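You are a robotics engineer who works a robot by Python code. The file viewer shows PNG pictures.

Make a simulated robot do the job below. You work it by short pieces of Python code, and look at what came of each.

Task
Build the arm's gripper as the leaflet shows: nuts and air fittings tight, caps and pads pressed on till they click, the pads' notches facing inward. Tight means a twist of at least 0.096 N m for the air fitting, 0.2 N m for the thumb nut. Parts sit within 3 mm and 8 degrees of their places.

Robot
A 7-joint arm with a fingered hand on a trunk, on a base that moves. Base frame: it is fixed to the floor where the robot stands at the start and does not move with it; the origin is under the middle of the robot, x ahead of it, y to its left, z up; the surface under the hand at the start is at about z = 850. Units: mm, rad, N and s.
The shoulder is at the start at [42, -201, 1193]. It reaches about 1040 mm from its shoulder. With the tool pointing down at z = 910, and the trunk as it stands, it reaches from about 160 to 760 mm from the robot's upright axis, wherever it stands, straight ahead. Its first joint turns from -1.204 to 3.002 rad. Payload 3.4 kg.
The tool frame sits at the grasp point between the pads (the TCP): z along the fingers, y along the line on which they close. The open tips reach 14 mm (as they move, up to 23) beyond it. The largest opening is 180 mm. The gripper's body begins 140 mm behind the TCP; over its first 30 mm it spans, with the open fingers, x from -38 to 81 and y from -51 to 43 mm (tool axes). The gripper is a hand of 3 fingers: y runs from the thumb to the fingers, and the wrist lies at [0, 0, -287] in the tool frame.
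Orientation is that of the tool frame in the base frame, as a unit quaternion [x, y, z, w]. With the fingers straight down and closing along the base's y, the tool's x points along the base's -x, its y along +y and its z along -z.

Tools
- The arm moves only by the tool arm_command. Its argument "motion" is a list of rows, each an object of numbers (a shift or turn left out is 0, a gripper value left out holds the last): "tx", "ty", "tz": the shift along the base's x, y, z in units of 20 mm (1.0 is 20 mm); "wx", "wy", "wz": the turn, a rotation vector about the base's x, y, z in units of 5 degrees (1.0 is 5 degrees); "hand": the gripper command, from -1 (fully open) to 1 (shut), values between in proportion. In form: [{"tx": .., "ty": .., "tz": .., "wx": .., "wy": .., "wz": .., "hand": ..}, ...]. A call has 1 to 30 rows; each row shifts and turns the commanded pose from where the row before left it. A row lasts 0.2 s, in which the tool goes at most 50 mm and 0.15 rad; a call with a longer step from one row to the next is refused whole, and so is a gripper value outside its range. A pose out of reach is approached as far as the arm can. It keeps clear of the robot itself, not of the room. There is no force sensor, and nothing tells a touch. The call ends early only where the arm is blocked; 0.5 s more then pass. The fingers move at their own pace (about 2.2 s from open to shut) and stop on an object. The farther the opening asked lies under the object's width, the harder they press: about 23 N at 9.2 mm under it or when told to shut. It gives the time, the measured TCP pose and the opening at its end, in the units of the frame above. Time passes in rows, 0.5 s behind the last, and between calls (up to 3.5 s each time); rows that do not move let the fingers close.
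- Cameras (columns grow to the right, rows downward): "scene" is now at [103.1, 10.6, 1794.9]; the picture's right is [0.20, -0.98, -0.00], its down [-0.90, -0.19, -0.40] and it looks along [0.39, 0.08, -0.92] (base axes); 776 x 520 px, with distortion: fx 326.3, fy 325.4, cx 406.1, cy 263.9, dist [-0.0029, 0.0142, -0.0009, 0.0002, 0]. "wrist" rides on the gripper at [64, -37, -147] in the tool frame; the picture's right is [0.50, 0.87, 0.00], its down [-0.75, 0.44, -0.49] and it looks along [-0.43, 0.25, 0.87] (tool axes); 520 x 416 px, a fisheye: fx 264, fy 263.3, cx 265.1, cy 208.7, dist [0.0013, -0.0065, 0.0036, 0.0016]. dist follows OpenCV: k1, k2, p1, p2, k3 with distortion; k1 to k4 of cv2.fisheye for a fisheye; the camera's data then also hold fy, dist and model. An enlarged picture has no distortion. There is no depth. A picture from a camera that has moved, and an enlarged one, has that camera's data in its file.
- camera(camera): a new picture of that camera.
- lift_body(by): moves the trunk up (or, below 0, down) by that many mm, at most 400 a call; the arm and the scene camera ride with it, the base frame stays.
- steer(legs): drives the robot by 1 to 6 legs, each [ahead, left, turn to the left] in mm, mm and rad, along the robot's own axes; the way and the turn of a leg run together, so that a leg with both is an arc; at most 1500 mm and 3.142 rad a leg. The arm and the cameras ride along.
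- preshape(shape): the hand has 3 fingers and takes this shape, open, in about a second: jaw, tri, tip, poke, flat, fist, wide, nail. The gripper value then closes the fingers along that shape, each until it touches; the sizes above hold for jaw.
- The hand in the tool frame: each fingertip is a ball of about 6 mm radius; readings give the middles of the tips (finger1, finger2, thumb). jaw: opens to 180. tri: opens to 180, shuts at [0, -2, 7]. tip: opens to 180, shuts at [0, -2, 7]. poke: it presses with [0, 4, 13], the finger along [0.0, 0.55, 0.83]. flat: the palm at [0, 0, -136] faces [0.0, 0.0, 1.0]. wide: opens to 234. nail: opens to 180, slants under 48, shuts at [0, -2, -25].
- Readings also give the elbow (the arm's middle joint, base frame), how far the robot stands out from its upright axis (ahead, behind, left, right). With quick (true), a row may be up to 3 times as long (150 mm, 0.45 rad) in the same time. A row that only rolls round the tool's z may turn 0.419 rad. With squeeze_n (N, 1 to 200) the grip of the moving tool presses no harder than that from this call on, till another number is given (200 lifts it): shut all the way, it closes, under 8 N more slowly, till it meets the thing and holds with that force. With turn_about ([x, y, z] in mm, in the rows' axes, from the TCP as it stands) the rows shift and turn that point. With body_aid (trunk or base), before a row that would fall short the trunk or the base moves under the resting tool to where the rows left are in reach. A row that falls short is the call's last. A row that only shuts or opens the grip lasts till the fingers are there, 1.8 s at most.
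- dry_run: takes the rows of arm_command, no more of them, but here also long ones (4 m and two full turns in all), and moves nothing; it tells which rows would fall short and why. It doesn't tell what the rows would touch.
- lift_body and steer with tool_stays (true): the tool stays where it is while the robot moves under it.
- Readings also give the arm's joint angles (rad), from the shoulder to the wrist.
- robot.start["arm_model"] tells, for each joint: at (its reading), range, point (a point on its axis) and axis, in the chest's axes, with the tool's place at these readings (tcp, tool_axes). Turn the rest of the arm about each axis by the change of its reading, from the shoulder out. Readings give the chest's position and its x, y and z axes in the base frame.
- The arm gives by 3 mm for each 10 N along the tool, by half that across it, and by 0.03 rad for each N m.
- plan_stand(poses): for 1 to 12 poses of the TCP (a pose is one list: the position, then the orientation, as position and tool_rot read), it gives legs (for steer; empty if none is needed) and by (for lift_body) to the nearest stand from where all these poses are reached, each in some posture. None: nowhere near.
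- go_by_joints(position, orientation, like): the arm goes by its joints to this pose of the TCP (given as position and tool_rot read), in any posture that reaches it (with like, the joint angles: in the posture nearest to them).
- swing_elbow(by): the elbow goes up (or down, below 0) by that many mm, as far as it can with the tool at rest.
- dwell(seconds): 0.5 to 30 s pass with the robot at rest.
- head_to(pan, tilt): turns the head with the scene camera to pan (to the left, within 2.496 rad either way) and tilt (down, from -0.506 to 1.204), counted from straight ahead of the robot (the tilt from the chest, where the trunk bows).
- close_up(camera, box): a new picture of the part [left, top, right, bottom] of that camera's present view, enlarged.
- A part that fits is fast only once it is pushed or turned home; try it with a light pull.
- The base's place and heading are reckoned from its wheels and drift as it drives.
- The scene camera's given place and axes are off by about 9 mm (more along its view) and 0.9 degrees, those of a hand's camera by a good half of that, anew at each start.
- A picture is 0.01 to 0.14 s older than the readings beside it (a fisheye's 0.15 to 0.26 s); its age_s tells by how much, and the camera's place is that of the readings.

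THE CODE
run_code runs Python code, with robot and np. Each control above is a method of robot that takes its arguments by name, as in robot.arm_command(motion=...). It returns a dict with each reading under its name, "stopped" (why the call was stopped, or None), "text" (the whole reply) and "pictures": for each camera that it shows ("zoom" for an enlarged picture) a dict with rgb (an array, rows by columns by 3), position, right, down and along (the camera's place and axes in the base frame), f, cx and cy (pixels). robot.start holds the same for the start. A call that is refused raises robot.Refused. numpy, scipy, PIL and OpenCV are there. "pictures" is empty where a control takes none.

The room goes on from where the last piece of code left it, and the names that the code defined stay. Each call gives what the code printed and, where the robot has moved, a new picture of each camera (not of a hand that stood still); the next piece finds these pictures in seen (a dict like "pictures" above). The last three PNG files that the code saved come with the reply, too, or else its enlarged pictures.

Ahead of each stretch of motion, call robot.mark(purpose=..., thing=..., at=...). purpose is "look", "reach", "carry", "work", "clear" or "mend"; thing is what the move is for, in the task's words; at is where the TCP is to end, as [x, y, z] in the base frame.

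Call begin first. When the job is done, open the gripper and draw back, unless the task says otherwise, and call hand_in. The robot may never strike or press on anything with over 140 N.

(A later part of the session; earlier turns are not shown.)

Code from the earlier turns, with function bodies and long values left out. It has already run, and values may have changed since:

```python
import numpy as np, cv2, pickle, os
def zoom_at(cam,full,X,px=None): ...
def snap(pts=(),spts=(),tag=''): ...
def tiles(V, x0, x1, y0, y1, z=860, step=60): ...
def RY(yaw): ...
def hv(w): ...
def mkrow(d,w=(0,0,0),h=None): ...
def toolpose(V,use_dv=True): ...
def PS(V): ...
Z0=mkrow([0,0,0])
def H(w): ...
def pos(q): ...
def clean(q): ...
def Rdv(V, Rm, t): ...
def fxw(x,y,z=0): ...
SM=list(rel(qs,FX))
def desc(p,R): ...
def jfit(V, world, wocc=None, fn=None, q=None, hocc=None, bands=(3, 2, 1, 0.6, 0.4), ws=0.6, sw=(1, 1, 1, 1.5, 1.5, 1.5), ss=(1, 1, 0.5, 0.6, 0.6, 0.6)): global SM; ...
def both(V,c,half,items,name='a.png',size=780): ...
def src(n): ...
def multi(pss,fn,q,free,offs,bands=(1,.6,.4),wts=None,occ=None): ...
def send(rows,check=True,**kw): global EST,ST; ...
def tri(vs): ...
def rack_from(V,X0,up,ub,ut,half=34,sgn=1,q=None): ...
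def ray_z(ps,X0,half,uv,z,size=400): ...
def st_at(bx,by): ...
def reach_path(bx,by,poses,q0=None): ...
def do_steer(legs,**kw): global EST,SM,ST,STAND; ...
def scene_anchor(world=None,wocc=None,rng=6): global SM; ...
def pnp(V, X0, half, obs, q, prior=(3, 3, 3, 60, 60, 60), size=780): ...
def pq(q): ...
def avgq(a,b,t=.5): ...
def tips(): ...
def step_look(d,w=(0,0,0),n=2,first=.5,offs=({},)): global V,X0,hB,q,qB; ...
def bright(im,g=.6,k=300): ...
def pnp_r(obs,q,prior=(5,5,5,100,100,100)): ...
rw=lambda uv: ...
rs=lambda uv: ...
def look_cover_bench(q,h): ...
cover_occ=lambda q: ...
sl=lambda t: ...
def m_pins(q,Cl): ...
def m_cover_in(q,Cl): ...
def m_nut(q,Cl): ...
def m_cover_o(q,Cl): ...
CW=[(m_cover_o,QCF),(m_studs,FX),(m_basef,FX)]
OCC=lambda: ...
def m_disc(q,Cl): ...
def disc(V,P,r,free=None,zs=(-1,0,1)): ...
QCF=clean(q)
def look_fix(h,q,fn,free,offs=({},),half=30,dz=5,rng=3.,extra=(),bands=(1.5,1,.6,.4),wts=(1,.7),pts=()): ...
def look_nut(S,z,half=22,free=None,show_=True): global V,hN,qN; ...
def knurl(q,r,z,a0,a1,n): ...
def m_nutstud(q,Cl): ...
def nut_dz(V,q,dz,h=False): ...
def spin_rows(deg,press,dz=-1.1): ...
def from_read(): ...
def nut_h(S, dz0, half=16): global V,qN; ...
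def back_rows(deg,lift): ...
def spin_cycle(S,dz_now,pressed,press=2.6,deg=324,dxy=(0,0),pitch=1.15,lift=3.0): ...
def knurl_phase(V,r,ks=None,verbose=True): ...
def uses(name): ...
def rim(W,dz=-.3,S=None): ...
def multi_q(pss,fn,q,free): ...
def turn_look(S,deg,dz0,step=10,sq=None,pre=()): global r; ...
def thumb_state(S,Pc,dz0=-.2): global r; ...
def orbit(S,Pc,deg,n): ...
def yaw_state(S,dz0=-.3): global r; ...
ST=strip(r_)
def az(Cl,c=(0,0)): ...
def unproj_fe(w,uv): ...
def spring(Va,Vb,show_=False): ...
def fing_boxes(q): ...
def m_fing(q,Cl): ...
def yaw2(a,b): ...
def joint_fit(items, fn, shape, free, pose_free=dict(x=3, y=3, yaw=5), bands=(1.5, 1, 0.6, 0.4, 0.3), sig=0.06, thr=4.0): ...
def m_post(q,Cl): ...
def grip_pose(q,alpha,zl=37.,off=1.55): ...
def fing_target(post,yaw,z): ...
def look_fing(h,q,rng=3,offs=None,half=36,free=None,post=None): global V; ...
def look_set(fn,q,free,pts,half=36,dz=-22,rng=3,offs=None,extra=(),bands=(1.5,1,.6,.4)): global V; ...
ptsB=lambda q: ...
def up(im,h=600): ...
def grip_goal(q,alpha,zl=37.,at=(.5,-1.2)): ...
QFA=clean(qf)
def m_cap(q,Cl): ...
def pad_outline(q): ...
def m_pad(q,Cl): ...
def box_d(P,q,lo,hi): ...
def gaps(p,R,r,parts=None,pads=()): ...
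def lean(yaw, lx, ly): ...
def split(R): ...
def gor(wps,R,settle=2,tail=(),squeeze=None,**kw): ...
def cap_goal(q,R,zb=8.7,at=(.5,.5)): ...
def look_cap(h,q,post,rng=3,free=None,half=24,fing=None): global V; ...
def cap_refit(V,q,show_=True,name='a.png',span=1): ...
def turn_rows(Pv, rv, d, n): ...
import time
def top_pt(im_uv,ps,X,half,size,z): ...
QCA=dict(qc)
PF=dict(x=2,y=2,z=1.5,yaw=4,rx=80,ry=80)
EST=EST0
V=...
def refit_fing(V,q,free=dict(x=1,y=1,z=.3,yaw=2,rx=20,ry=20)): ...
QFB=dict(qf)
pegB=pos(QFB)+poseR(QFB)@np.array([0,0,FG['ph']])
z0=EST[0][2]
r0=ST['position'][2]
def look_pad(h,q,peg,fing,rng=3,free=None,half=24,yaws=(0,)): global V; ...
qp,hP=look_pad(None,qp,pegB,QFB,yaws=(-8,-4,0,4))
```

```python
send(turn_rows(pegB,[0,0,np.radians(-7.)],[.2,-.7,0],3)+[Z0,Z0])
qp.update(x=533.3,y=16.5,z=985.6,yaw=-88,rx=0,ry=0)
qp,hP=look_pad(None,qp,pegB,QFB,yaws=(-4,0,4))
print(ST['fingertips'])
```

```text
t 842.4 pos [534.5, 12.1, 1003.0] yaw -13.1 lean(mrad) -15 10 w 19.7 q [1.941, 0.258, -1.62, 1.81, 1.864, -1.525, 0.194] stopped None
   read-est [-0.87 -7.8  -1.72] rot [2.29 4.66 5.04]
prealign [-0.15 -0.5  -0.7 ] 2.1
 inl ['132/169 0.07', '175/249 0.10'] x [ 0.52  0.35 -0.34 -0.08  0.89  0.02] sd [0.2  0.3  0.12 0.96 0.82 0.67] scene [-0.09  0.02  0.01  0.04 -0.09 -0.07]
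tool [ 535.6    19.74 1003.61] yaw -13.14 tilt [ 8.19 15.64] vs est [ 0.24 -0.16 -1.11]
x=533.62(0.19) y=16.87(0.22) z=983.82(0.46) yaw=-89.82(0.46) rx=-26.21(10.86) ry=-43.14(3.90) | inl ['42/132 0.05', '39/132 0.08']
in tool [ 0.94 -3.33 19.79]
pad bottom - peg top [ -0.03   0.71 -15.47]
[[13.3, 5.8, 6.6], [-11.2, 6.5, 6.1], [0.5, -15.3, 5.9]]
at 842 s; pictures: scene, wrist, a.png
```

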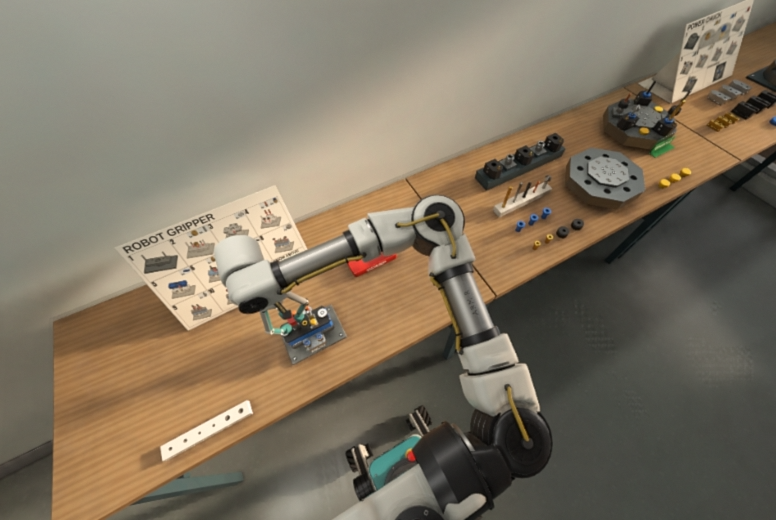

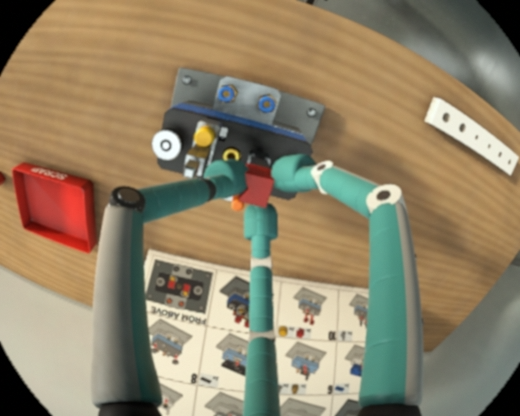

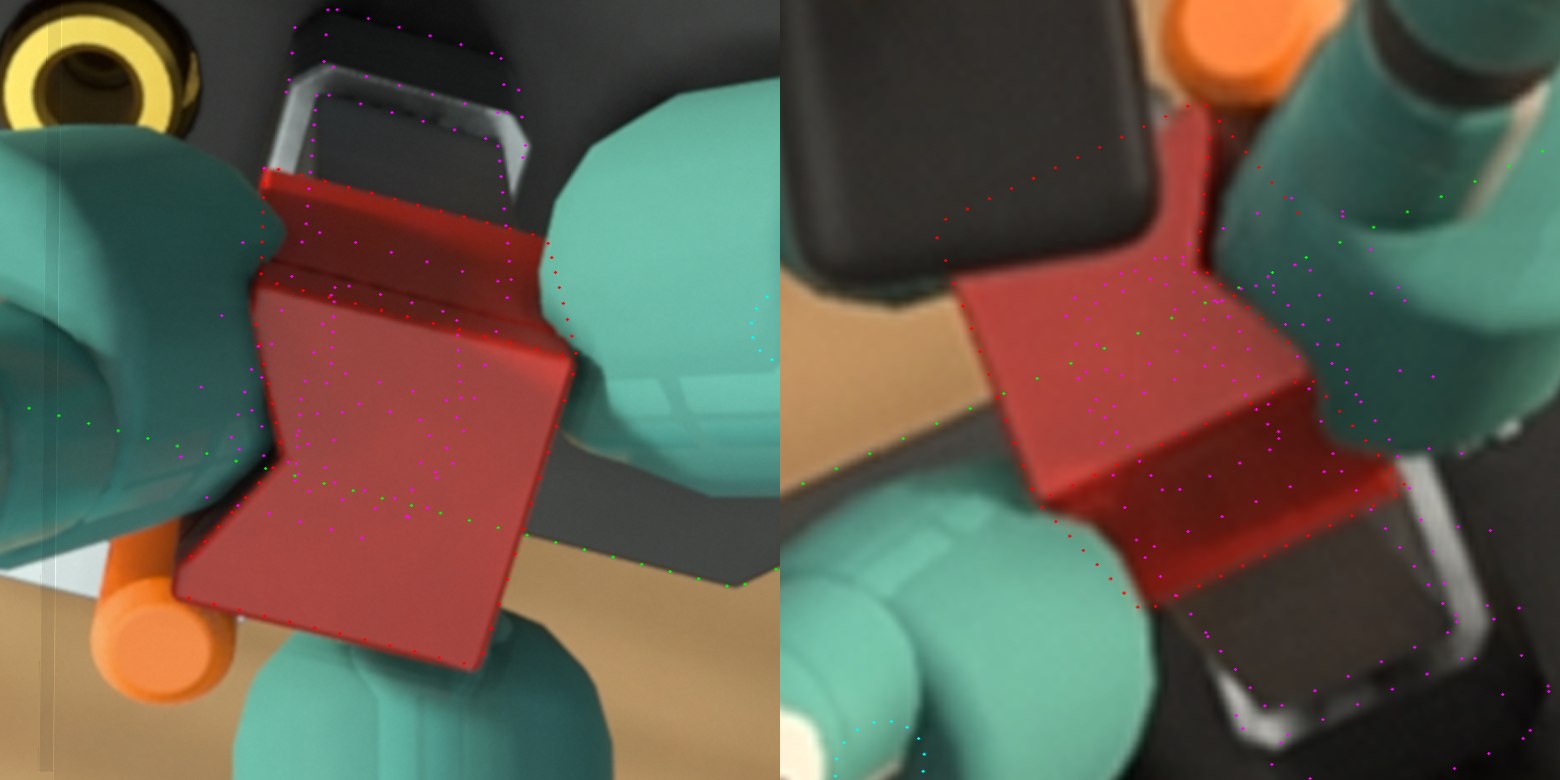

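```python
robot.mark(purpose='work',thing='pad',at=[533.7,17.3,1018.5])
T=EST[0].copy(); Rt=RY(-1.0); rv=(Rt*EST[1].inv()).as_rotvec()
tgt=np.array([533.7,17.3,1023.])-Rt.apply([.3,-.6,0]); d=tgt-T; print(d,rv)
rows=[mkrow([0,0,0],h=hv(32)),Z0,mkrow([0,0,4],rv*.2),mkrow([0,0,8],rv*.4),mkrow([d[0]*.3,d[1]*.3,d[2]-13],rv*.3),mkrow([d[0]*.7,d[1]*.7,1],rv*.1),H(0),Z0]
send(rows,squeeze_n=15)
qp,_=look_pad(None,{**qp,'z':984.8,'rx':0,'ry':0},pegB,QFB,yaws=(-3,0,3))
print(ST['fingertips'])
```

```text
[-1.59 -1.84 19.39] [-0.01 -0.02  0.21]
t 846.4 pos [533.4, 8.3, 1022.3] yaw -1.1 lean(mrad) 6 -0 w 0.1 q [1.95, 0.264, -1.58, 1.819, 1.864, -1.569, 0.002] stopped None
   read-est [-0.61 -9.59 -0.7 ] rot [-0.05 -6.   -2.55]
prealign [-0.15 -0.85  0.7 ] 2.22
 inl ['124/154 0.07', '170/254 0.10'] x [-0.29  0.1   0.15 -0.58 -0.54 -0.23] sd [0.25 0.27 0.15 0.92 1.   0.72] scene [ 0.03 -0.04 -0.04 -0.   -0.07 -0.04]
tool [ 533.66   17.04 1023.87] yaw -1.27 tilt [-0.31 -6.05] vs est [-0.35 -0.86  0.87]
x=533.80(0.23) y=15.37(0.26) z=986.63(0.61) yaw=-94.84(0.84) rx=64.39(12.64) ry=-64.64(5.19) | inl ['18/132 0.07', '17/132 0.09']
in tool [ 0.05 -1.66 37.24]
pad bottom - peg top [  0.16  -0.79 -12.65]
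[[3.6, 3.4, 7.4], [-4.6, 2.7, 6.3], [0.5, -3.5, 6.8]]
at 846 s; pictures: scene, wrist, a.png
```

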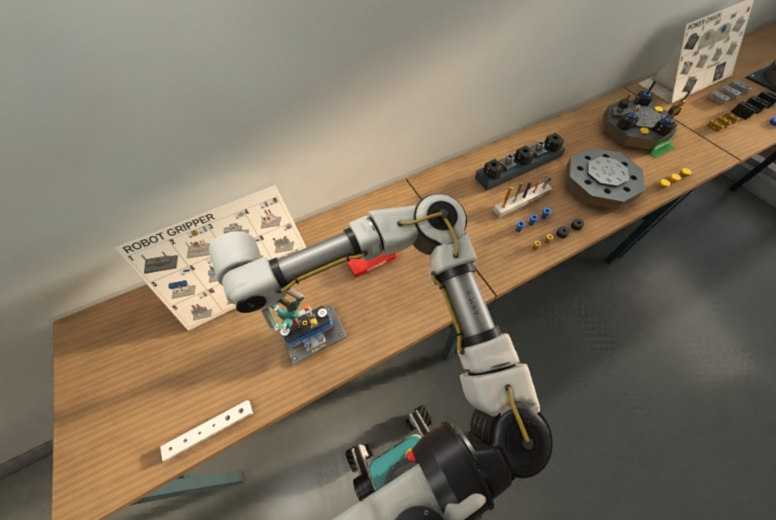

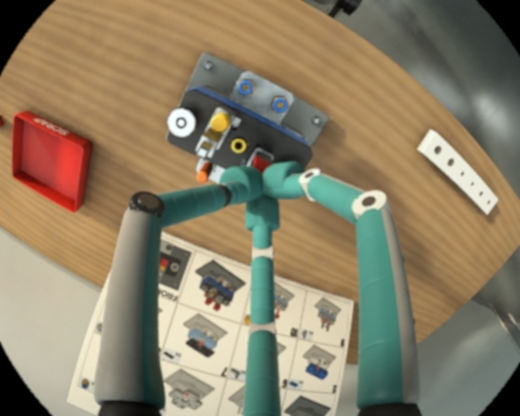

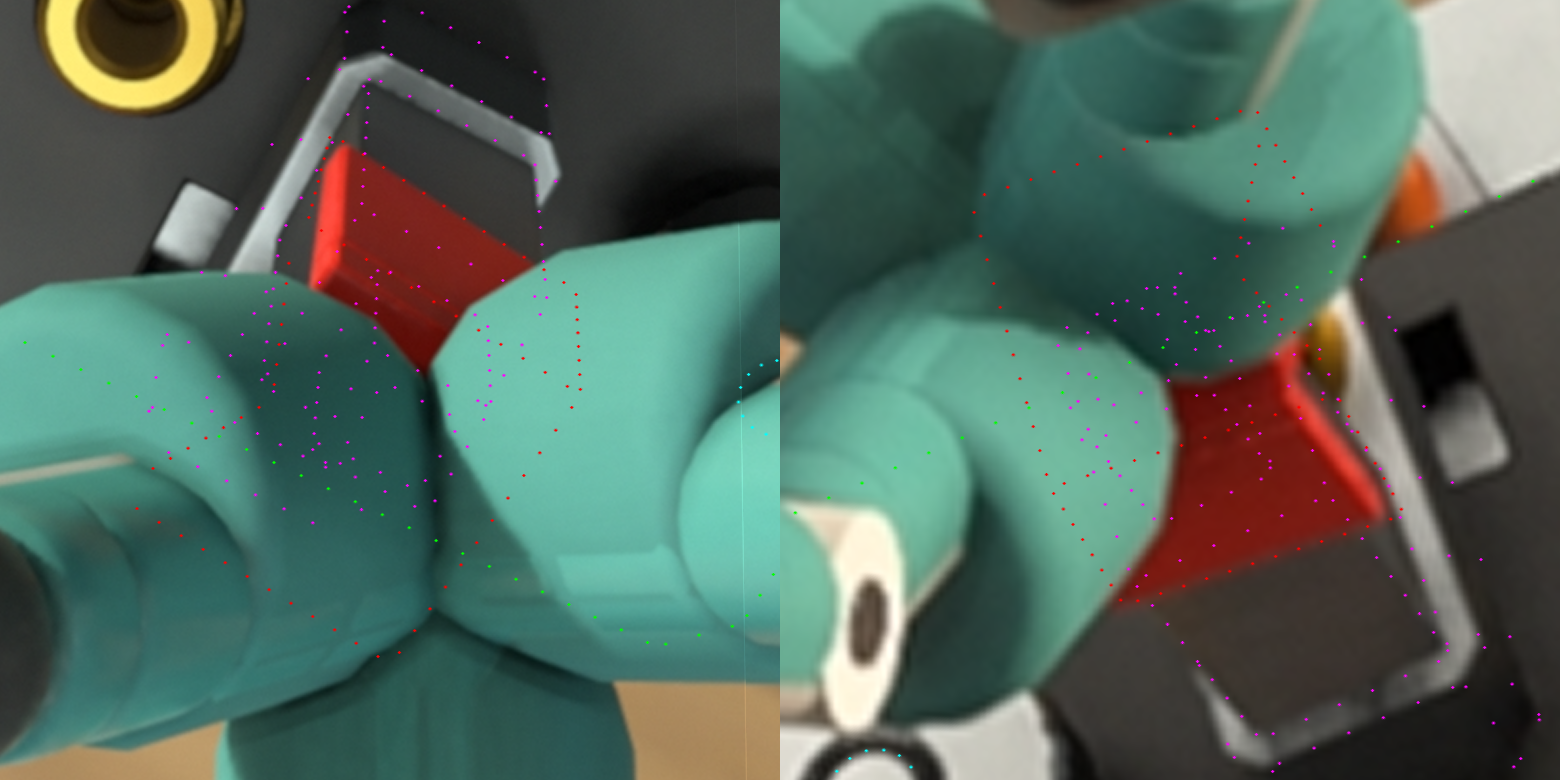

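```python
def occ_fingers(V):
    T,R=toolpose(V); return T,R
for y0 in (-93,-97):
  for z0 in (984.7,986):
    r=clean(multi([PS(V),V['SS']],m_pad,{**qp,'x':533.6,'y':16.1,'z':z0,'yaw':y0,'rx':0,'ry':0},dict(x=.5,y=.5,z=1,yaw=4,rx=20,ry=20),[dict(x=a,y=b) for a in (-.5,0,.5) for b in (-.5,0,.5)],bands=(.8,.6,.4,.3),wts=[1,.85]))
both(V,pos(r)+[-4,0,6],15,[(m_pad,r)])
```

```text
x=533.92(0.21) y=15.35(0.25) z=985.68(0.50) yaw=-95.07(0.77) rx=8.57(9.96) ry=12.36(6.77) | inl ['22/132 0.07', '13/132 0.07']
x=533.89(0.21) y=15.31(0.25) z=985.75(0.50) yaw=-95.06(0.78) rx=7.09(10.15) ry=12.18(6.80) | inl ['22/132 0.07', '14/132 0.09']
x=533.96(0.19) y=16.34(0.24) z=986.15(0.47) yaw=-96.17(0.70) rx=-0.03(10.46) ry=-16.65(5.61) | inl ['22/132 0.03', '11/132 0.04']
x=533.81(0.17) y=15.39(0.23) z=985.93(0.44) yaw=-95.92(0.68) rx=0.82(12.14) ry=16.77(5.92) | inl ['15/132 0.03', '20/132 0.07']
at 846 s; pictures: a.png
```

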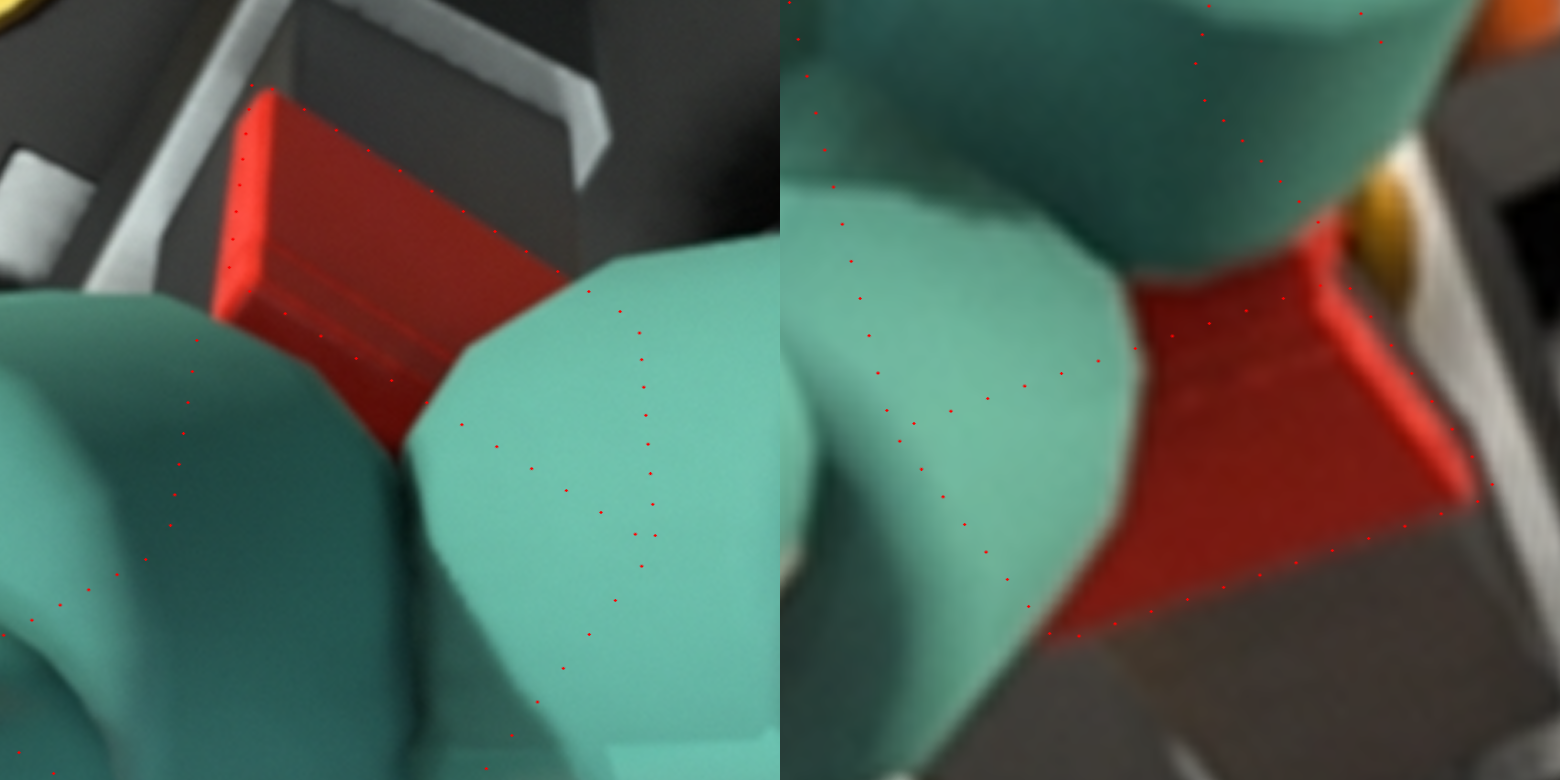

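```python
z0=EST[0][2]; r0=ST['position'][2]
rows=[mkrow([0,0,-3.]),mkrow([0,0,-2.]),Z0]
EST0=[EST[0].copy(),EST[1]]; EST[0]=EST[0]+[0,0,-5]
rows+=turn_rows(pegB,[0,0,np.radians(5.8)],[0,0,0],2)+[Z0,Z0]; EST=EST0
send(rows)
def look_pad_top(q,peg,fing,yaws=(-3,0,3),rng=3):
    q,_=look_pad(None,q,peg,fing,yaws=yaws,free=dict(x=.5,y=.5,z=1,yaw=4,rx=15,ry=15),rng=rng,half=20); return q
qp=look_pad_top({**qp,'x':533.7,'y':16.1,'z':985.3,'yaw':-92,'rx':0,'ry':0},pegB,QFB)
print('went',z0-EST[0][2],r0-ST['position'][2],ST['fingertips'])
```

```text
t 847.9 pos [533.5, 9.9, 1019.2] yaw 4.5 lean(mrad) 10 4 w 0.1 q [1.934, 0.265, -1.571, 1.824, 1.847, -1.571, -0.094] stopped None
   read-est [-0.07 -7.14  0.33] rot [ 4.09 -3.79 -1.08]
prealign [ 1.6  0.2 -2.1] 1.62
 inl ['81/123 0.10', '177/256 0.09'] x [ 0.11  0.15  0.1  -0.48  0.07  0.36] sd [0.27 0.32 0.23 1.04 1.07 0.95] scene [ 0.02  0.05 -0.07  0.   -0.06 -0.05]
tool [ 535.26   17.34 1016.84] yaw 4.61 tilt [ 2.53 -8.3 ] vs est [ 1.69  0.31 -2.02]
x=534.00(0.17) y=15.70(0.23) z=984.43(0.45) yaw=-94.53(0.71) rx=1.15(9.15) ry=-2.57(8.42) | inl ['19/132 0.03', '17/132 0.09']
in tool [ 1.66 -1.59 32.4 ]
pad bottom - peg top [  0.36  -0.46 -14.85]
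went 7.024029240874938 3.099999999999909 [[3.6, 3.4, 7.4], [-4.6, 2.7, 6.3], [0.5, -3.5, 6.8]]
at 848 s; pictures: scene, wrist, a.png
```

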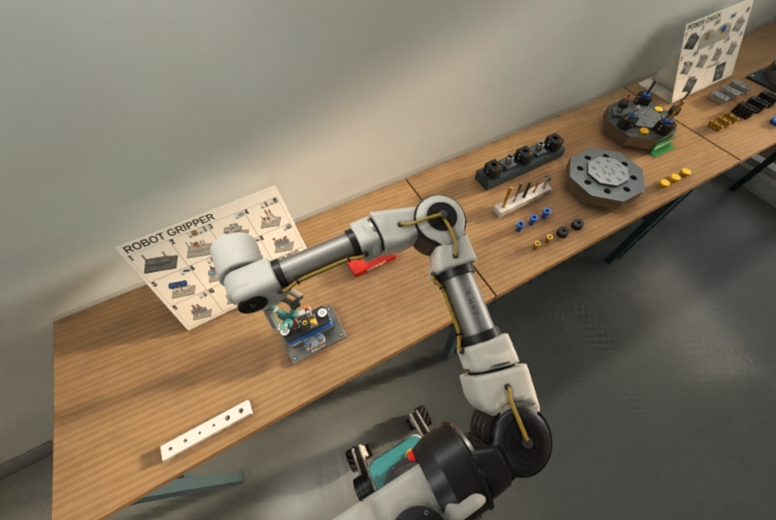

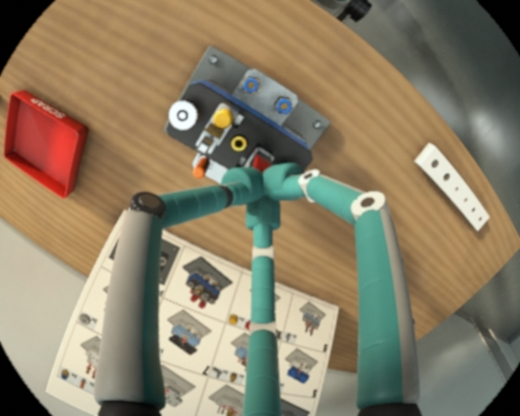

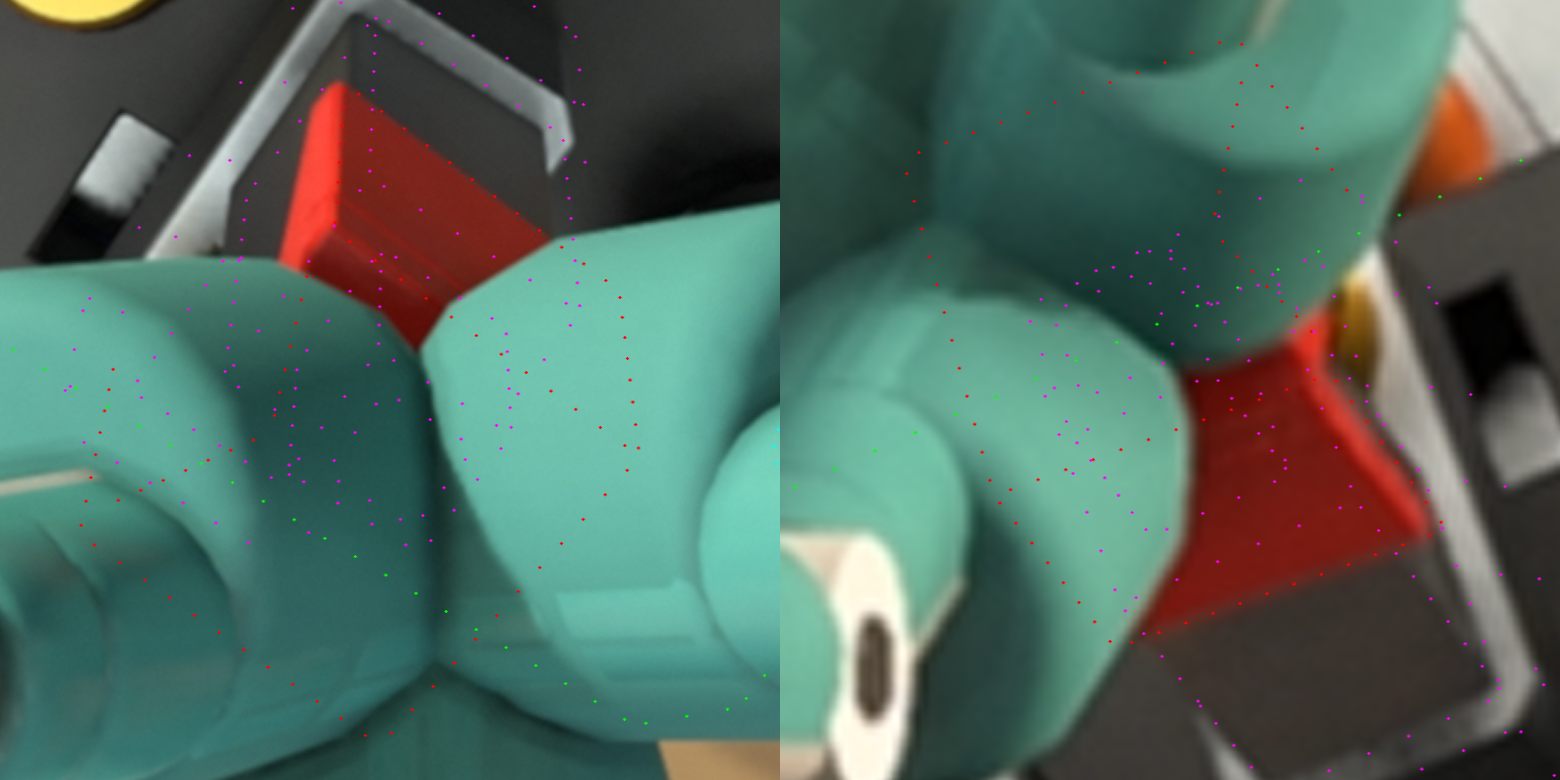

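```python
EST[0]=np.array([534.0,17.3,1019.8])
qp=look_pad_top({**qp,'x':533.7,'y':16.1,'z':985.3,'yaw':-94,'rx':0,'ry':0},pegB,QFB,rng=5)
print('went',z0-EST[0][2],r0-ST['position'][2],ST['fingertips'])
```

```text
prealign [ 1.5  1.5 -2.1] 1.96
prealign [ 0.2 -1.9 -2.1] 1.68
 inl ['74/123 0.11', '176/257 0.09'] x [-0.2   0.07 -0.3  -0.25  0.56 -0.01] sd [0.29 0.33 0.35 1.06 1.13 1.  ] scene [ 0.02  0.02 -0.06  0.03 -0.05 -0.05]
tool [ 535.41   16.93 1015.26] yaw 4.59 tilt [ 2.75 -7.81] vs est [ 1.41 -0.37 -4.54]
x=533.34(0.16) y=14.77(0.22) z=985.54(0.42) yaw=-94.67(0.66) rx=-2.39(9.55) ry=2.13(6.60) | inl ['21/132 0.07', '15/132 0.05']
in tool [ 2.48 -2.05 29.7 ]
pad bottom - peg top [ -0.31  -1.39 -13.75]
went 8.612194605267177 3.099999999999909 [[3.6, 3.4, 7.4], [-4.6, 2.7, 6.3], [0.5, -3.5, 6.8]]
at 848 s; pictures: a.png
```

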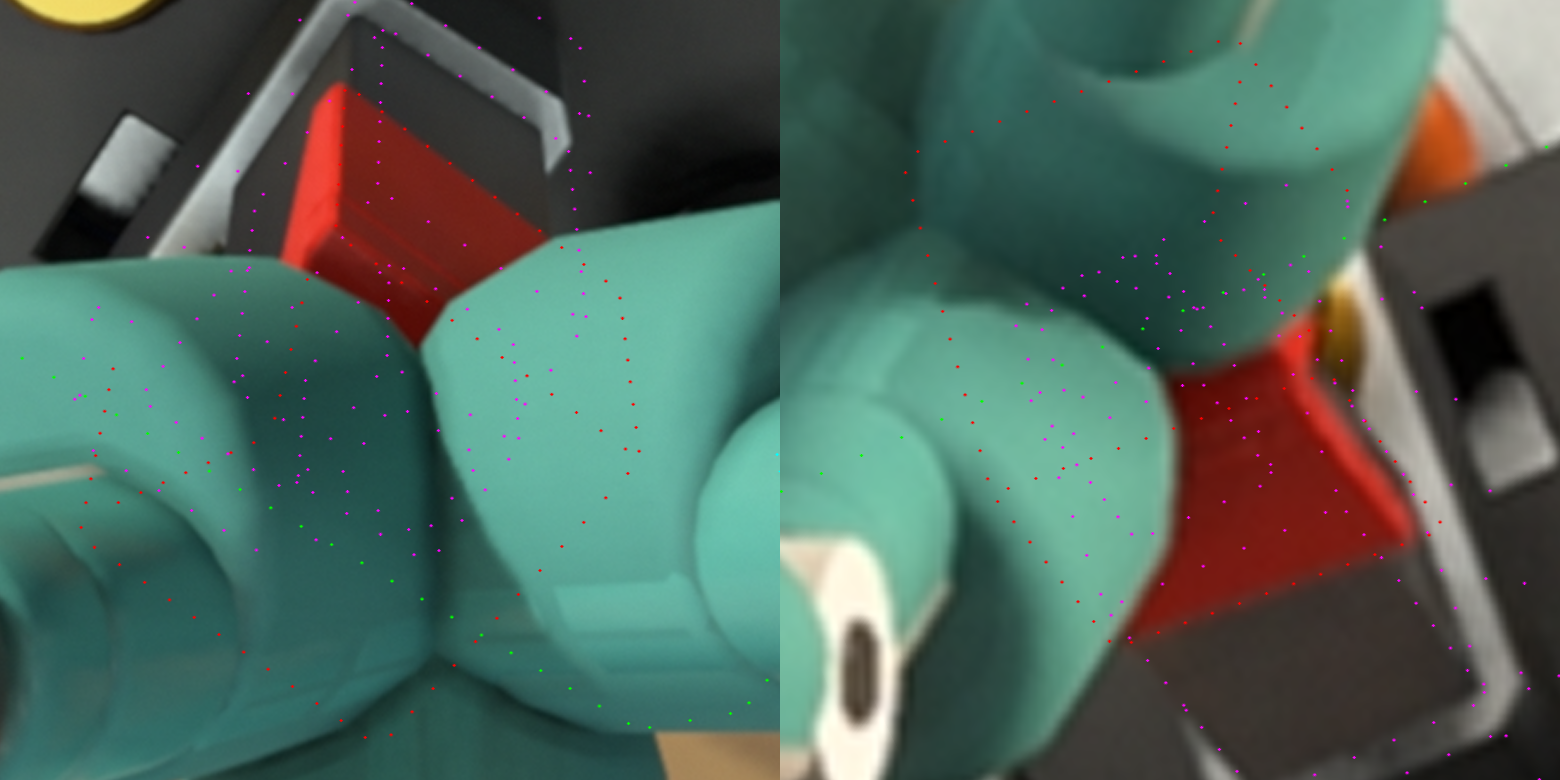

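```python
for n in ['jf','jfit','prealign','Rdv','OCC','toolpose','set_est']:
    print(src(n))
print([(f.__name__,pq(q)) for f,q in CW])
```

```text
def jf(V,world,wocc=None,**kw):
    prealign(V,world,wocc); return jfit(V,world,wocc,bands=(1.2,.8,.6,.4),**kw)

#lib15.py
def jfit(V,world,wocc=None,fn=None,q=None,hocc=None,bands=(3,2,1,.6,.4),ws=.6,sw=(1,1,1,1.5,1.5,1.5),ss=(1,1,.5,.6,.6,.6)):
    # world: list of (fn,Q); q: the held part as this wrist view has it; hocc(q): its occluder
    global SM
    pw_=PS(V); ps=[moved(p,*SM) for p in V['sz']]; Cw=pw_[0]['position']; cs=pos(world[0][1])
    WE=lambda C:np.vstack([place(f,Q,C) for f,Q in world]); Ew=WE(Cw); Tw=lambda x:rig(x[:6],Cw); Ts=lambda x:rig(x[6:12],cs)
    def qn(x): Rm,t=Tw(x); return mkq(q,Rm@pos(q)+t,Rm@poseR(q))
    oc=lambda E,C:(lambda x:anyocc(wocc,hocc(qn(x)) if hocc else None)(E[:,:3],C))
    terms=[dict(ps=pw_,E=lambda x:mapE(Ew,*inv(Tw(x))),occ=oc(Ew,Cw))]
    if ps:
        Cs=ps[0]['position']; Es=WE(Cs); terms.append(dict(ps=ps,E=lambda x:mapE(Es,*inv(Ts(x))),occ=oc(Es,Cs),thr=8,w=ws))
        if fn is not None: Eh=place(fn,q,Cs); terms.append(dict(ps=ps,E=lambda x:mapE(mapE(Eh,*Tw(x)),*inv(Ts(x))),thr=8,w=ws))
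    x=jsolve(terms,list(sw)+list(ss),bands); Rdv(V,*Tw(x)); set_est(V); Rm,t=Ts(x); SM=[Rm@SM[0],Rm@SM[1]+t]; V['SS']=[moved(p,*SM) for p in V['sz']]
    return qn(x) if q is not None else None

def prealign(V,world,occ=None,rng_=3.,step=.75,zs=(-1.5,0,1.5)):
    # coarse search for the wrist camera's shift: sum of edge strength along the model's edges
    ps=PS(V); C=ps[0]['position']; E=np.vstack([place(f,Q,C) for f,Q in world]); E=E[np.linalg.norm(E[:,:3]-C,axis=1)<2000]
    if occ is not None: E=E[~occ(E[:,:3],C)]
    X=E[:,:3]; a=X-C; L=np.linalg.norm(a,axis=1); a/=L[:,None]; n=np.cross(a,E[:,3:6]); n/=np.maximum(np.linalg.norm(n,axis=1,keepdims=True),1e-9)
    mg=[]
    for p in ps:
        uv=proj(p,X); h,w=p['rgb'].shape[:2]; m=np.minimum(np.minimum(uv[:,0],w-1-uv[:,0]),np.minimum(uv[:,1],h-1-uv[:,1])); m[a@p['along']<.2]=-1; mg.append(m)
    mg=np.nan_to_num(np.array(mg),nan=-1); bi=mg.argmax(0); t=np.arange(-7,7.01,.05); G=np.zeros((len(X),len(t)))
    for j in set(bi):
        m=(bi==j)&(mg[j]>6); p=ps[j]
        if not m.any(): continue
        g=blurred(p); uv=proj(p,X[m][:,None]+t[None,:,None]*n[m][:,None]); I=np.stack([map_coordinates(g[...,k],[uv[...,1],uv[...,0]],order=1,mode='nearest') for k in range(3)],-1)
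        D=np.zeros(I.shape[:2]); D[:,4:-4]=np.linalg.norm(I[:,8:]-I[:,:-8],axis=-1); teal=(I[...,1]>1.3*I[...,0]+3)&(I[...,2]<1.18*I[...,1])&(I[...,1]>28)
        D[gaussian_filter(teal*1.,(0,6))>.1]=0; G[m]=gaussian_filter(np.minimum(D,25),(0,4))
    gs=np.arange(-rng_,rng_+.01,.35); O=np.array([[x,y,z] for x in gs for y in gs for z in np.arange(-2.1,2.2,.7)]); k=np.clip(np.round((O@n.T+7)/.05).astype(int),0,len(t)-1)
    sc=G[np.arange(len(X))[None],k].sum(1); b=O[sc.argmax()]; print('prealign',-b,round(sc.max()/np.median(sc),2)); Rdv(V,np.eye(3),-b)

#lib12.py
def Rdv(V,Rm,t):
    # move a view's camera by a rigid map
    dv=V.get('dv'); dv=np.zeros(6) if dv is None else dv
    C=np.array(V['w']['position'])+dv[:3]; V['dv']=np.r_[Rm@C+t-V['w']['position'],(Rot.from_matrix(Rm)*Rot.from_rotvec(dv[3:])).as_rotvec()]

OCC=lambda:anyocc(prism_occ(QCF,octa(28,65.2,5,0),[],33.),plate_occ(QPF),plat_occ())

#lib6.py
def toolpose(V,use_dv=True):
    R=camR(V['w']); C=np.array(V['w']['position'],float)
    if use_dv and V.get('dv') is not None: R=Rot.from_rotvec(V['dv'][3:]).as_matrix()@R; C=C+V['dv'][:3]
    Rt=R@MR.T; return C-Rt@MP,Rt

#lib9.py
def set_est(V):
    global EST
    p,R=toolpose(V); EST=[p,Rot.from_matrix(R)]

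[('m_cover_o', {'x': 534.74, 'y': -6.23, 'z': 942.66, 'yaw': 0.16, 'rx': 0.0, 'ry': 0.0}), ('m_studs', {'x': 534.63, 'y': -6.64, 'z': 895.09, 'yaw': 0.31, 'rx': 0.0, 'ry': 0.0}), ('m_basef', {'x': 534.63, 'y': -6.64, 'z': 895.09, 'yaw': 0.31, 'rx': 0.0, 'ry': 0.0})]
at 848 s; pictures: none, as the robot has not moved
```

```python
import io,contextlib
def world2(): return CW+[(m_fing,QFB),(m_fing,QFA),(m_cap,QCA)]
def reanchor(V,T0,span=1.2,zs=(-1.5,0,1.5),Wd=None):
    global SM
    Wd=Wd or world2(); res=[]; SM0=[SM[0].copy(),SM[1].copy()]
    for dz in zs:
        for dx in (-span,0,span):
            for dy in (-span,0,span):
                SM=[SM0[0].copy(),SM0[1].copy()]; V['dv']=None; Rdv(V,np.eye(3),np.array(T0)+[dx,dy,dz]-toolpose(V)[0])
                f=io.StringIO()
                with contextlib.redirect_stdout(f): jfit(V,Wd,OCC(),bands=(1.,.7,.5,.4))
                s=int(f.getvalue().split("'")[1].split('/')[0]); res.append((s,V['dv'].copy(),toolpose(V)[0]))
    res.sort(key=lambda a:-a[0])
    for s,_,T in res[:5]: print(s,np.round(T,2))
    SM=SM0; V['dv']=res[0][1]; jfit(V,Wd,OCC(),bands=(.6,.4)); print('tool',desc(*toolpose(V)))
t0=time.time(); reanchor(V,[534.0,17.3,1019.8],zs=(-1,.7)); print(time.time()-t0)
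def fit_pad_top(V,q,y0s=(-3,0,3)):
    r=clean(multi([PS(V),V['SS']],m_pad,q,dict(x=.5,y=.5,z=1,yaw=4,rx=15,ry=15),[dict(x=a,y=b,yaw=c) for a in (-.5,.5) for b in (-.5,.5) for c in y0s],bands=(.8,.6,.4,.3),wts=[1,.85])); return r
qp=fit_pad_top(V,{**qp,'x':533.7,'y':16.1,'z':985.3,'yaw':-94,'rx':0,'ry':0})
both(V,pos(qp)+[-2,0,2],20,[(m_pad,qp),(m_fing,QFB)])
```

```text
206 [ 533.77   17.79 1020.69]
196 [ 533.54   17.82 1020.76]
183 [ 533.83   17.79 1019.14]
180 [ 534.27   18.51 1019.28]
177 [ 534.38   18.55 1018.84]
 inl ['211/318 0.10', '237/472 0.10'] x [ 0.07  0.04  0.01  0.07  0.23 -1.17] sd [0.21 0.16 0.16 0.61 0.88 0.89] scene [ 0.01  0.01 -0.08  0.04 -0.08 -0.06]
tool [ 533.85   17.76 1020.69] yaw 4.44 tilt [ 3.78 -7.82]
36.442129611968994
x=533.19(0.16) y=15.38(0.28) z=985.83(0.44) yaw=-94.69(0.74) rx=2.35(11.18) ry=2.65(7.20) | inl ['14/132 0.07', '17/132 0.10']
at 848 s; pictures: a.png
```

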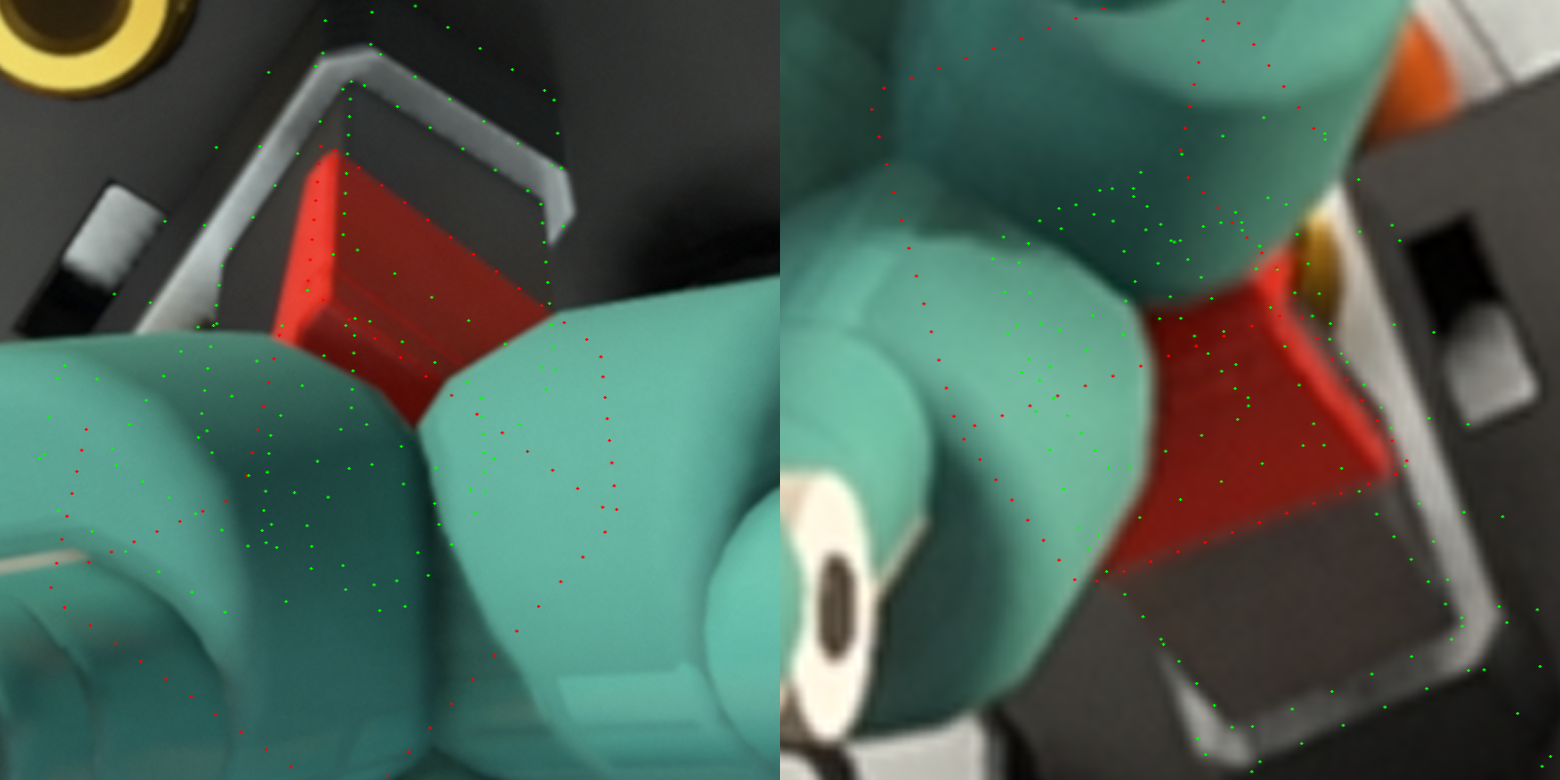

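```python
def look_top(q,fing,T0=None,zs=(-.8,.8),span=.8):
    global V
    o=pos(QCF); c=pos(q)
    V=snap(spts=[c]+[o+[0,a,0] for a in (-40,40)]+[fxw(-45,30,-20),fxw(-45,-50,-20)]); tiles(V,o[0]-62,o[0]+62,o[1]-85,o[1]+85,z=915,step=70)
    for X in [c,c+[0,0,20],pos(fing)+[0,0,25]]: V['wz'].append(zoom_at('wrist',V['w'],X))
    T0=np.array(ST['position'])+[.9,7.8,1.0] if T0 is None else T0
    reanchor2(V,T0,zs,span); q=fit_pad_top(V,q); both(V,pos(q)+[-2,0,2],20,[(m_pad,q),(m_fing,fing)]); return q
def reanchor2(V,T0,zs,span):
    global SM
    Wd=world2(); res=[]; SM0=[SM[0].copy(),SM[1].copy()]
    for dz in zs:
        for dx,dy in ((0,0),(span,span),(-span,-span),(span,-span),(-span,span)):
            SM=[SM0[0].copy(),SM0[1].copy()]; V['dv']=None; Rdv(V,np.eye(3),np.array(T0)+[dx,dy,dz]-toolpose(V)[0])
            f=io.StringIO()
            with contextlib.redirect_stdout(f): jfit(V,Wd,OCC(),bands=(1.2,.8,.5,.4))
            s=int(f.getvalue().split("'")[1].split('/')[0]); res.append((s,V['dv'].copy(),toolpose(V)[0]))
    res.sort(key=lambda a:-a[0]); print([(s,np.round(T,1).tolist()) for s,_,T in res[:3]])
    SM=SM0; V['dv']=res[0][1]; jfit(V,Wd,OCC(),bands=(.6,.4)); print('tool',desc(*toolpose(V)))
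send(turn_rows(pegB,[0,0,np.radians(9)],[0,0,.7],3)+[Z0,Z0])
qp=look_top({**qp,'x':533.6,'y':16.1,'z':985.9,'yaw':-92},QFB,T0=EST[0]-[0,0,.6])
```

```text
t 849.2 pos [533.3, 10.3, 1019.2] yaw 13.6 lean(mrad) 8 3 w 0.1 q [1.941, 0.264, -1.567, 1.82, 1.855, -1.578, -0.253] stopped None
   read-est [-0.3  -7.48 -2.19] rot [-2.04 -0.58  2.02]
[(267, [534.1, 17.9, 1019.8]), (266, [534.1, 17.9, 1019.8]), (265, [534.1, 17.9, 1019.8])]
 inl ['269/374 0.10', '239/450 0.10'] x [ 0.08 -0.02  0.    0.07  0.31  0.09] sd [0.19 0.14 0.15 0.56 0.76 0.66] scene [ 0.06 -0.06 -0.02  0.06 -0.08 -0.04]
tool [ 534.12   17.89 1019.8 ] yaw 13.62 tilt [ 5.66 -6.39]
x=533.54(0.16) y=16.30(0.15) z=985.10(0.40) yaw=-94.15(0.75) rx=14.22(8.56) ry=8.06(7.81) | inl ['22/132 0.09', '15/132 0.06']
at 849 s; pictures: scene, wrist, a.png
```

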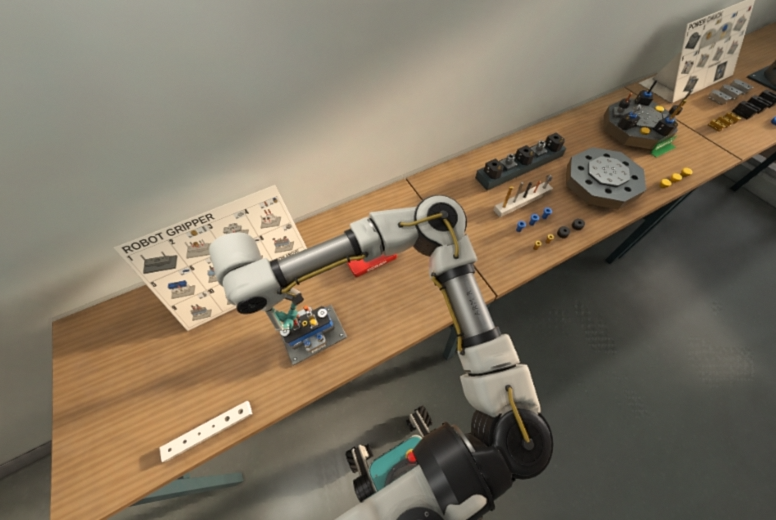

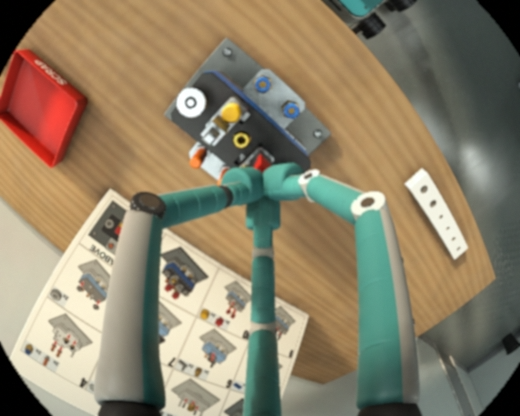

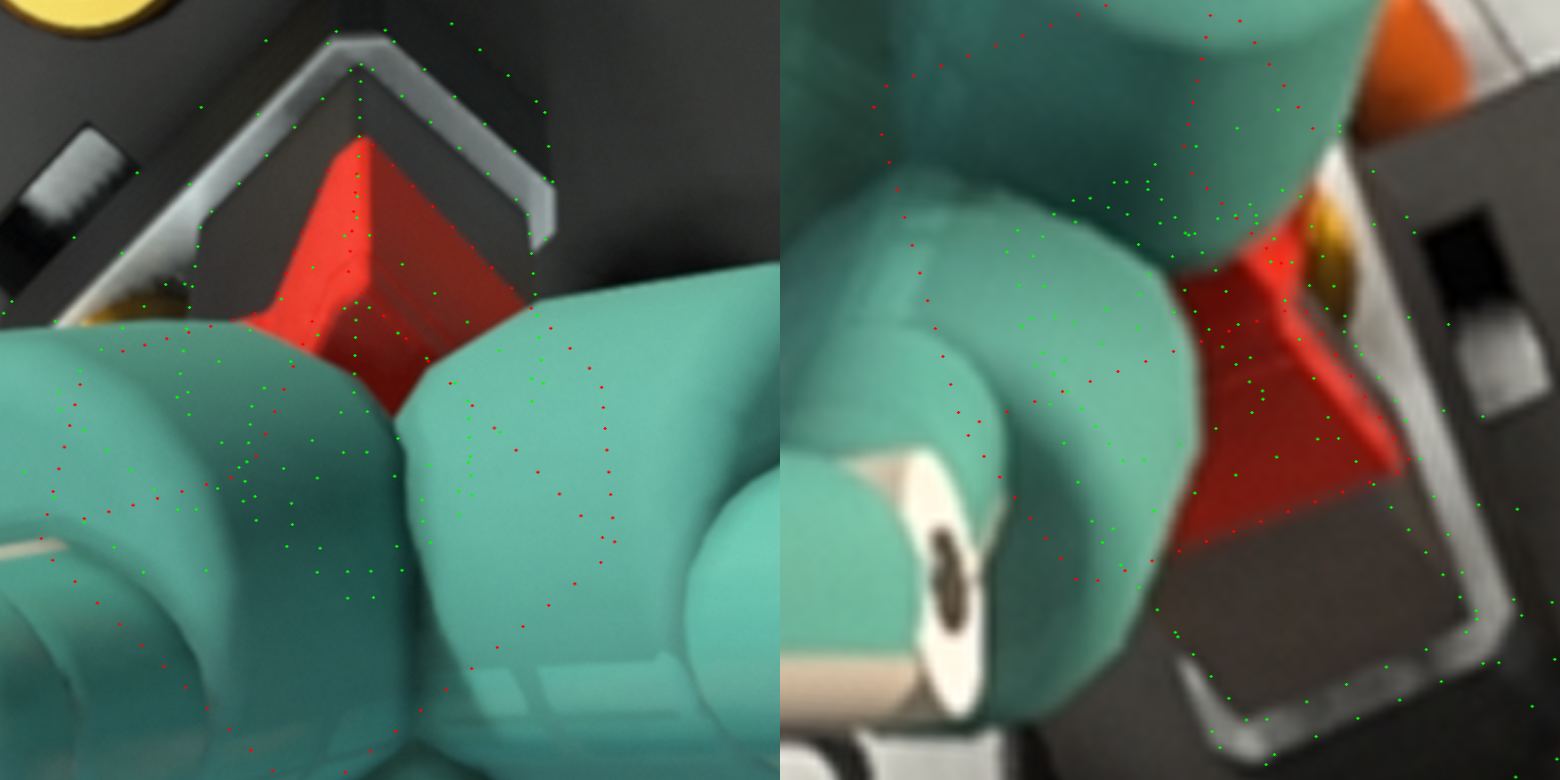

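```python
z0=EST[0][2]; r0=ST['position'][2]
rows=[mkrow([0,0,-1.2])]
EST0=[EST[0].copy(),EST[1]]; EST[0]=EST[0]+[0,0,-1.2]
rows+=turn_rows(pegB,[0,0,np.radians(3.5)],[0,0,-.3],1)+[mkrow([0,0,-2.2])]*3+[Z0,Z0]; EST=EST0
send(rows)
qp=look_top({**qp,'x':533.6,'y':16.1,'z':984.8,'yaw':-92,'rx':0,'ry':0},QFB)
print('went',z0-EST[0][2],r0-ST['position'][2],ST['fingertips'])
```

```text
t 850.7 pos [533.0, 10.2, 1019.0] yaw 17.0 lean(mrad) 13 8 w 0.1 q [1.93, 0.269, -1.56, 1.827, 1.841, -1.578, -0.307] stopped None
   read-est [-1.01 -7.71  7.3 ] rot [ 1.98 -6.91 -1.7 ]
[(259, [533.5, 17.6, 1019.9]), (256, [533.5, 17.6, 1020.2]), (254, [533.5, 17.6, 1019.8])]
 inl ['260/376 0.09', '253/457 0.10'] x [-0.14 -0.22  0.11  0.86 -0.45 -0.  ] sd [0.19 0.16 0.17 0.65 0.74 0.61] scene [-0.   -0.02 -0.02  0.08 -0.06 -0.07]
tool [ 533.41   17.53 1020.08] yaw 16.97 tilt [ 12.93 -14.37]
x=533.41(0.18) y=15.79(0.20) z=985.55(0.46) yaw=-96.58(0.71) rx=0.02(7.56) ry=-7.70(6.22) | inl ['26/132 0.07', '7/132 0.09']
went -0.2810504721170446 0.20000000000004547 [[3.6, 3.4, 7.4], [-4.6, 2.7, 6.3], [0.5, -3.5, 6.8]]
at 851 s; pictures: scene, wrist, a.png
```

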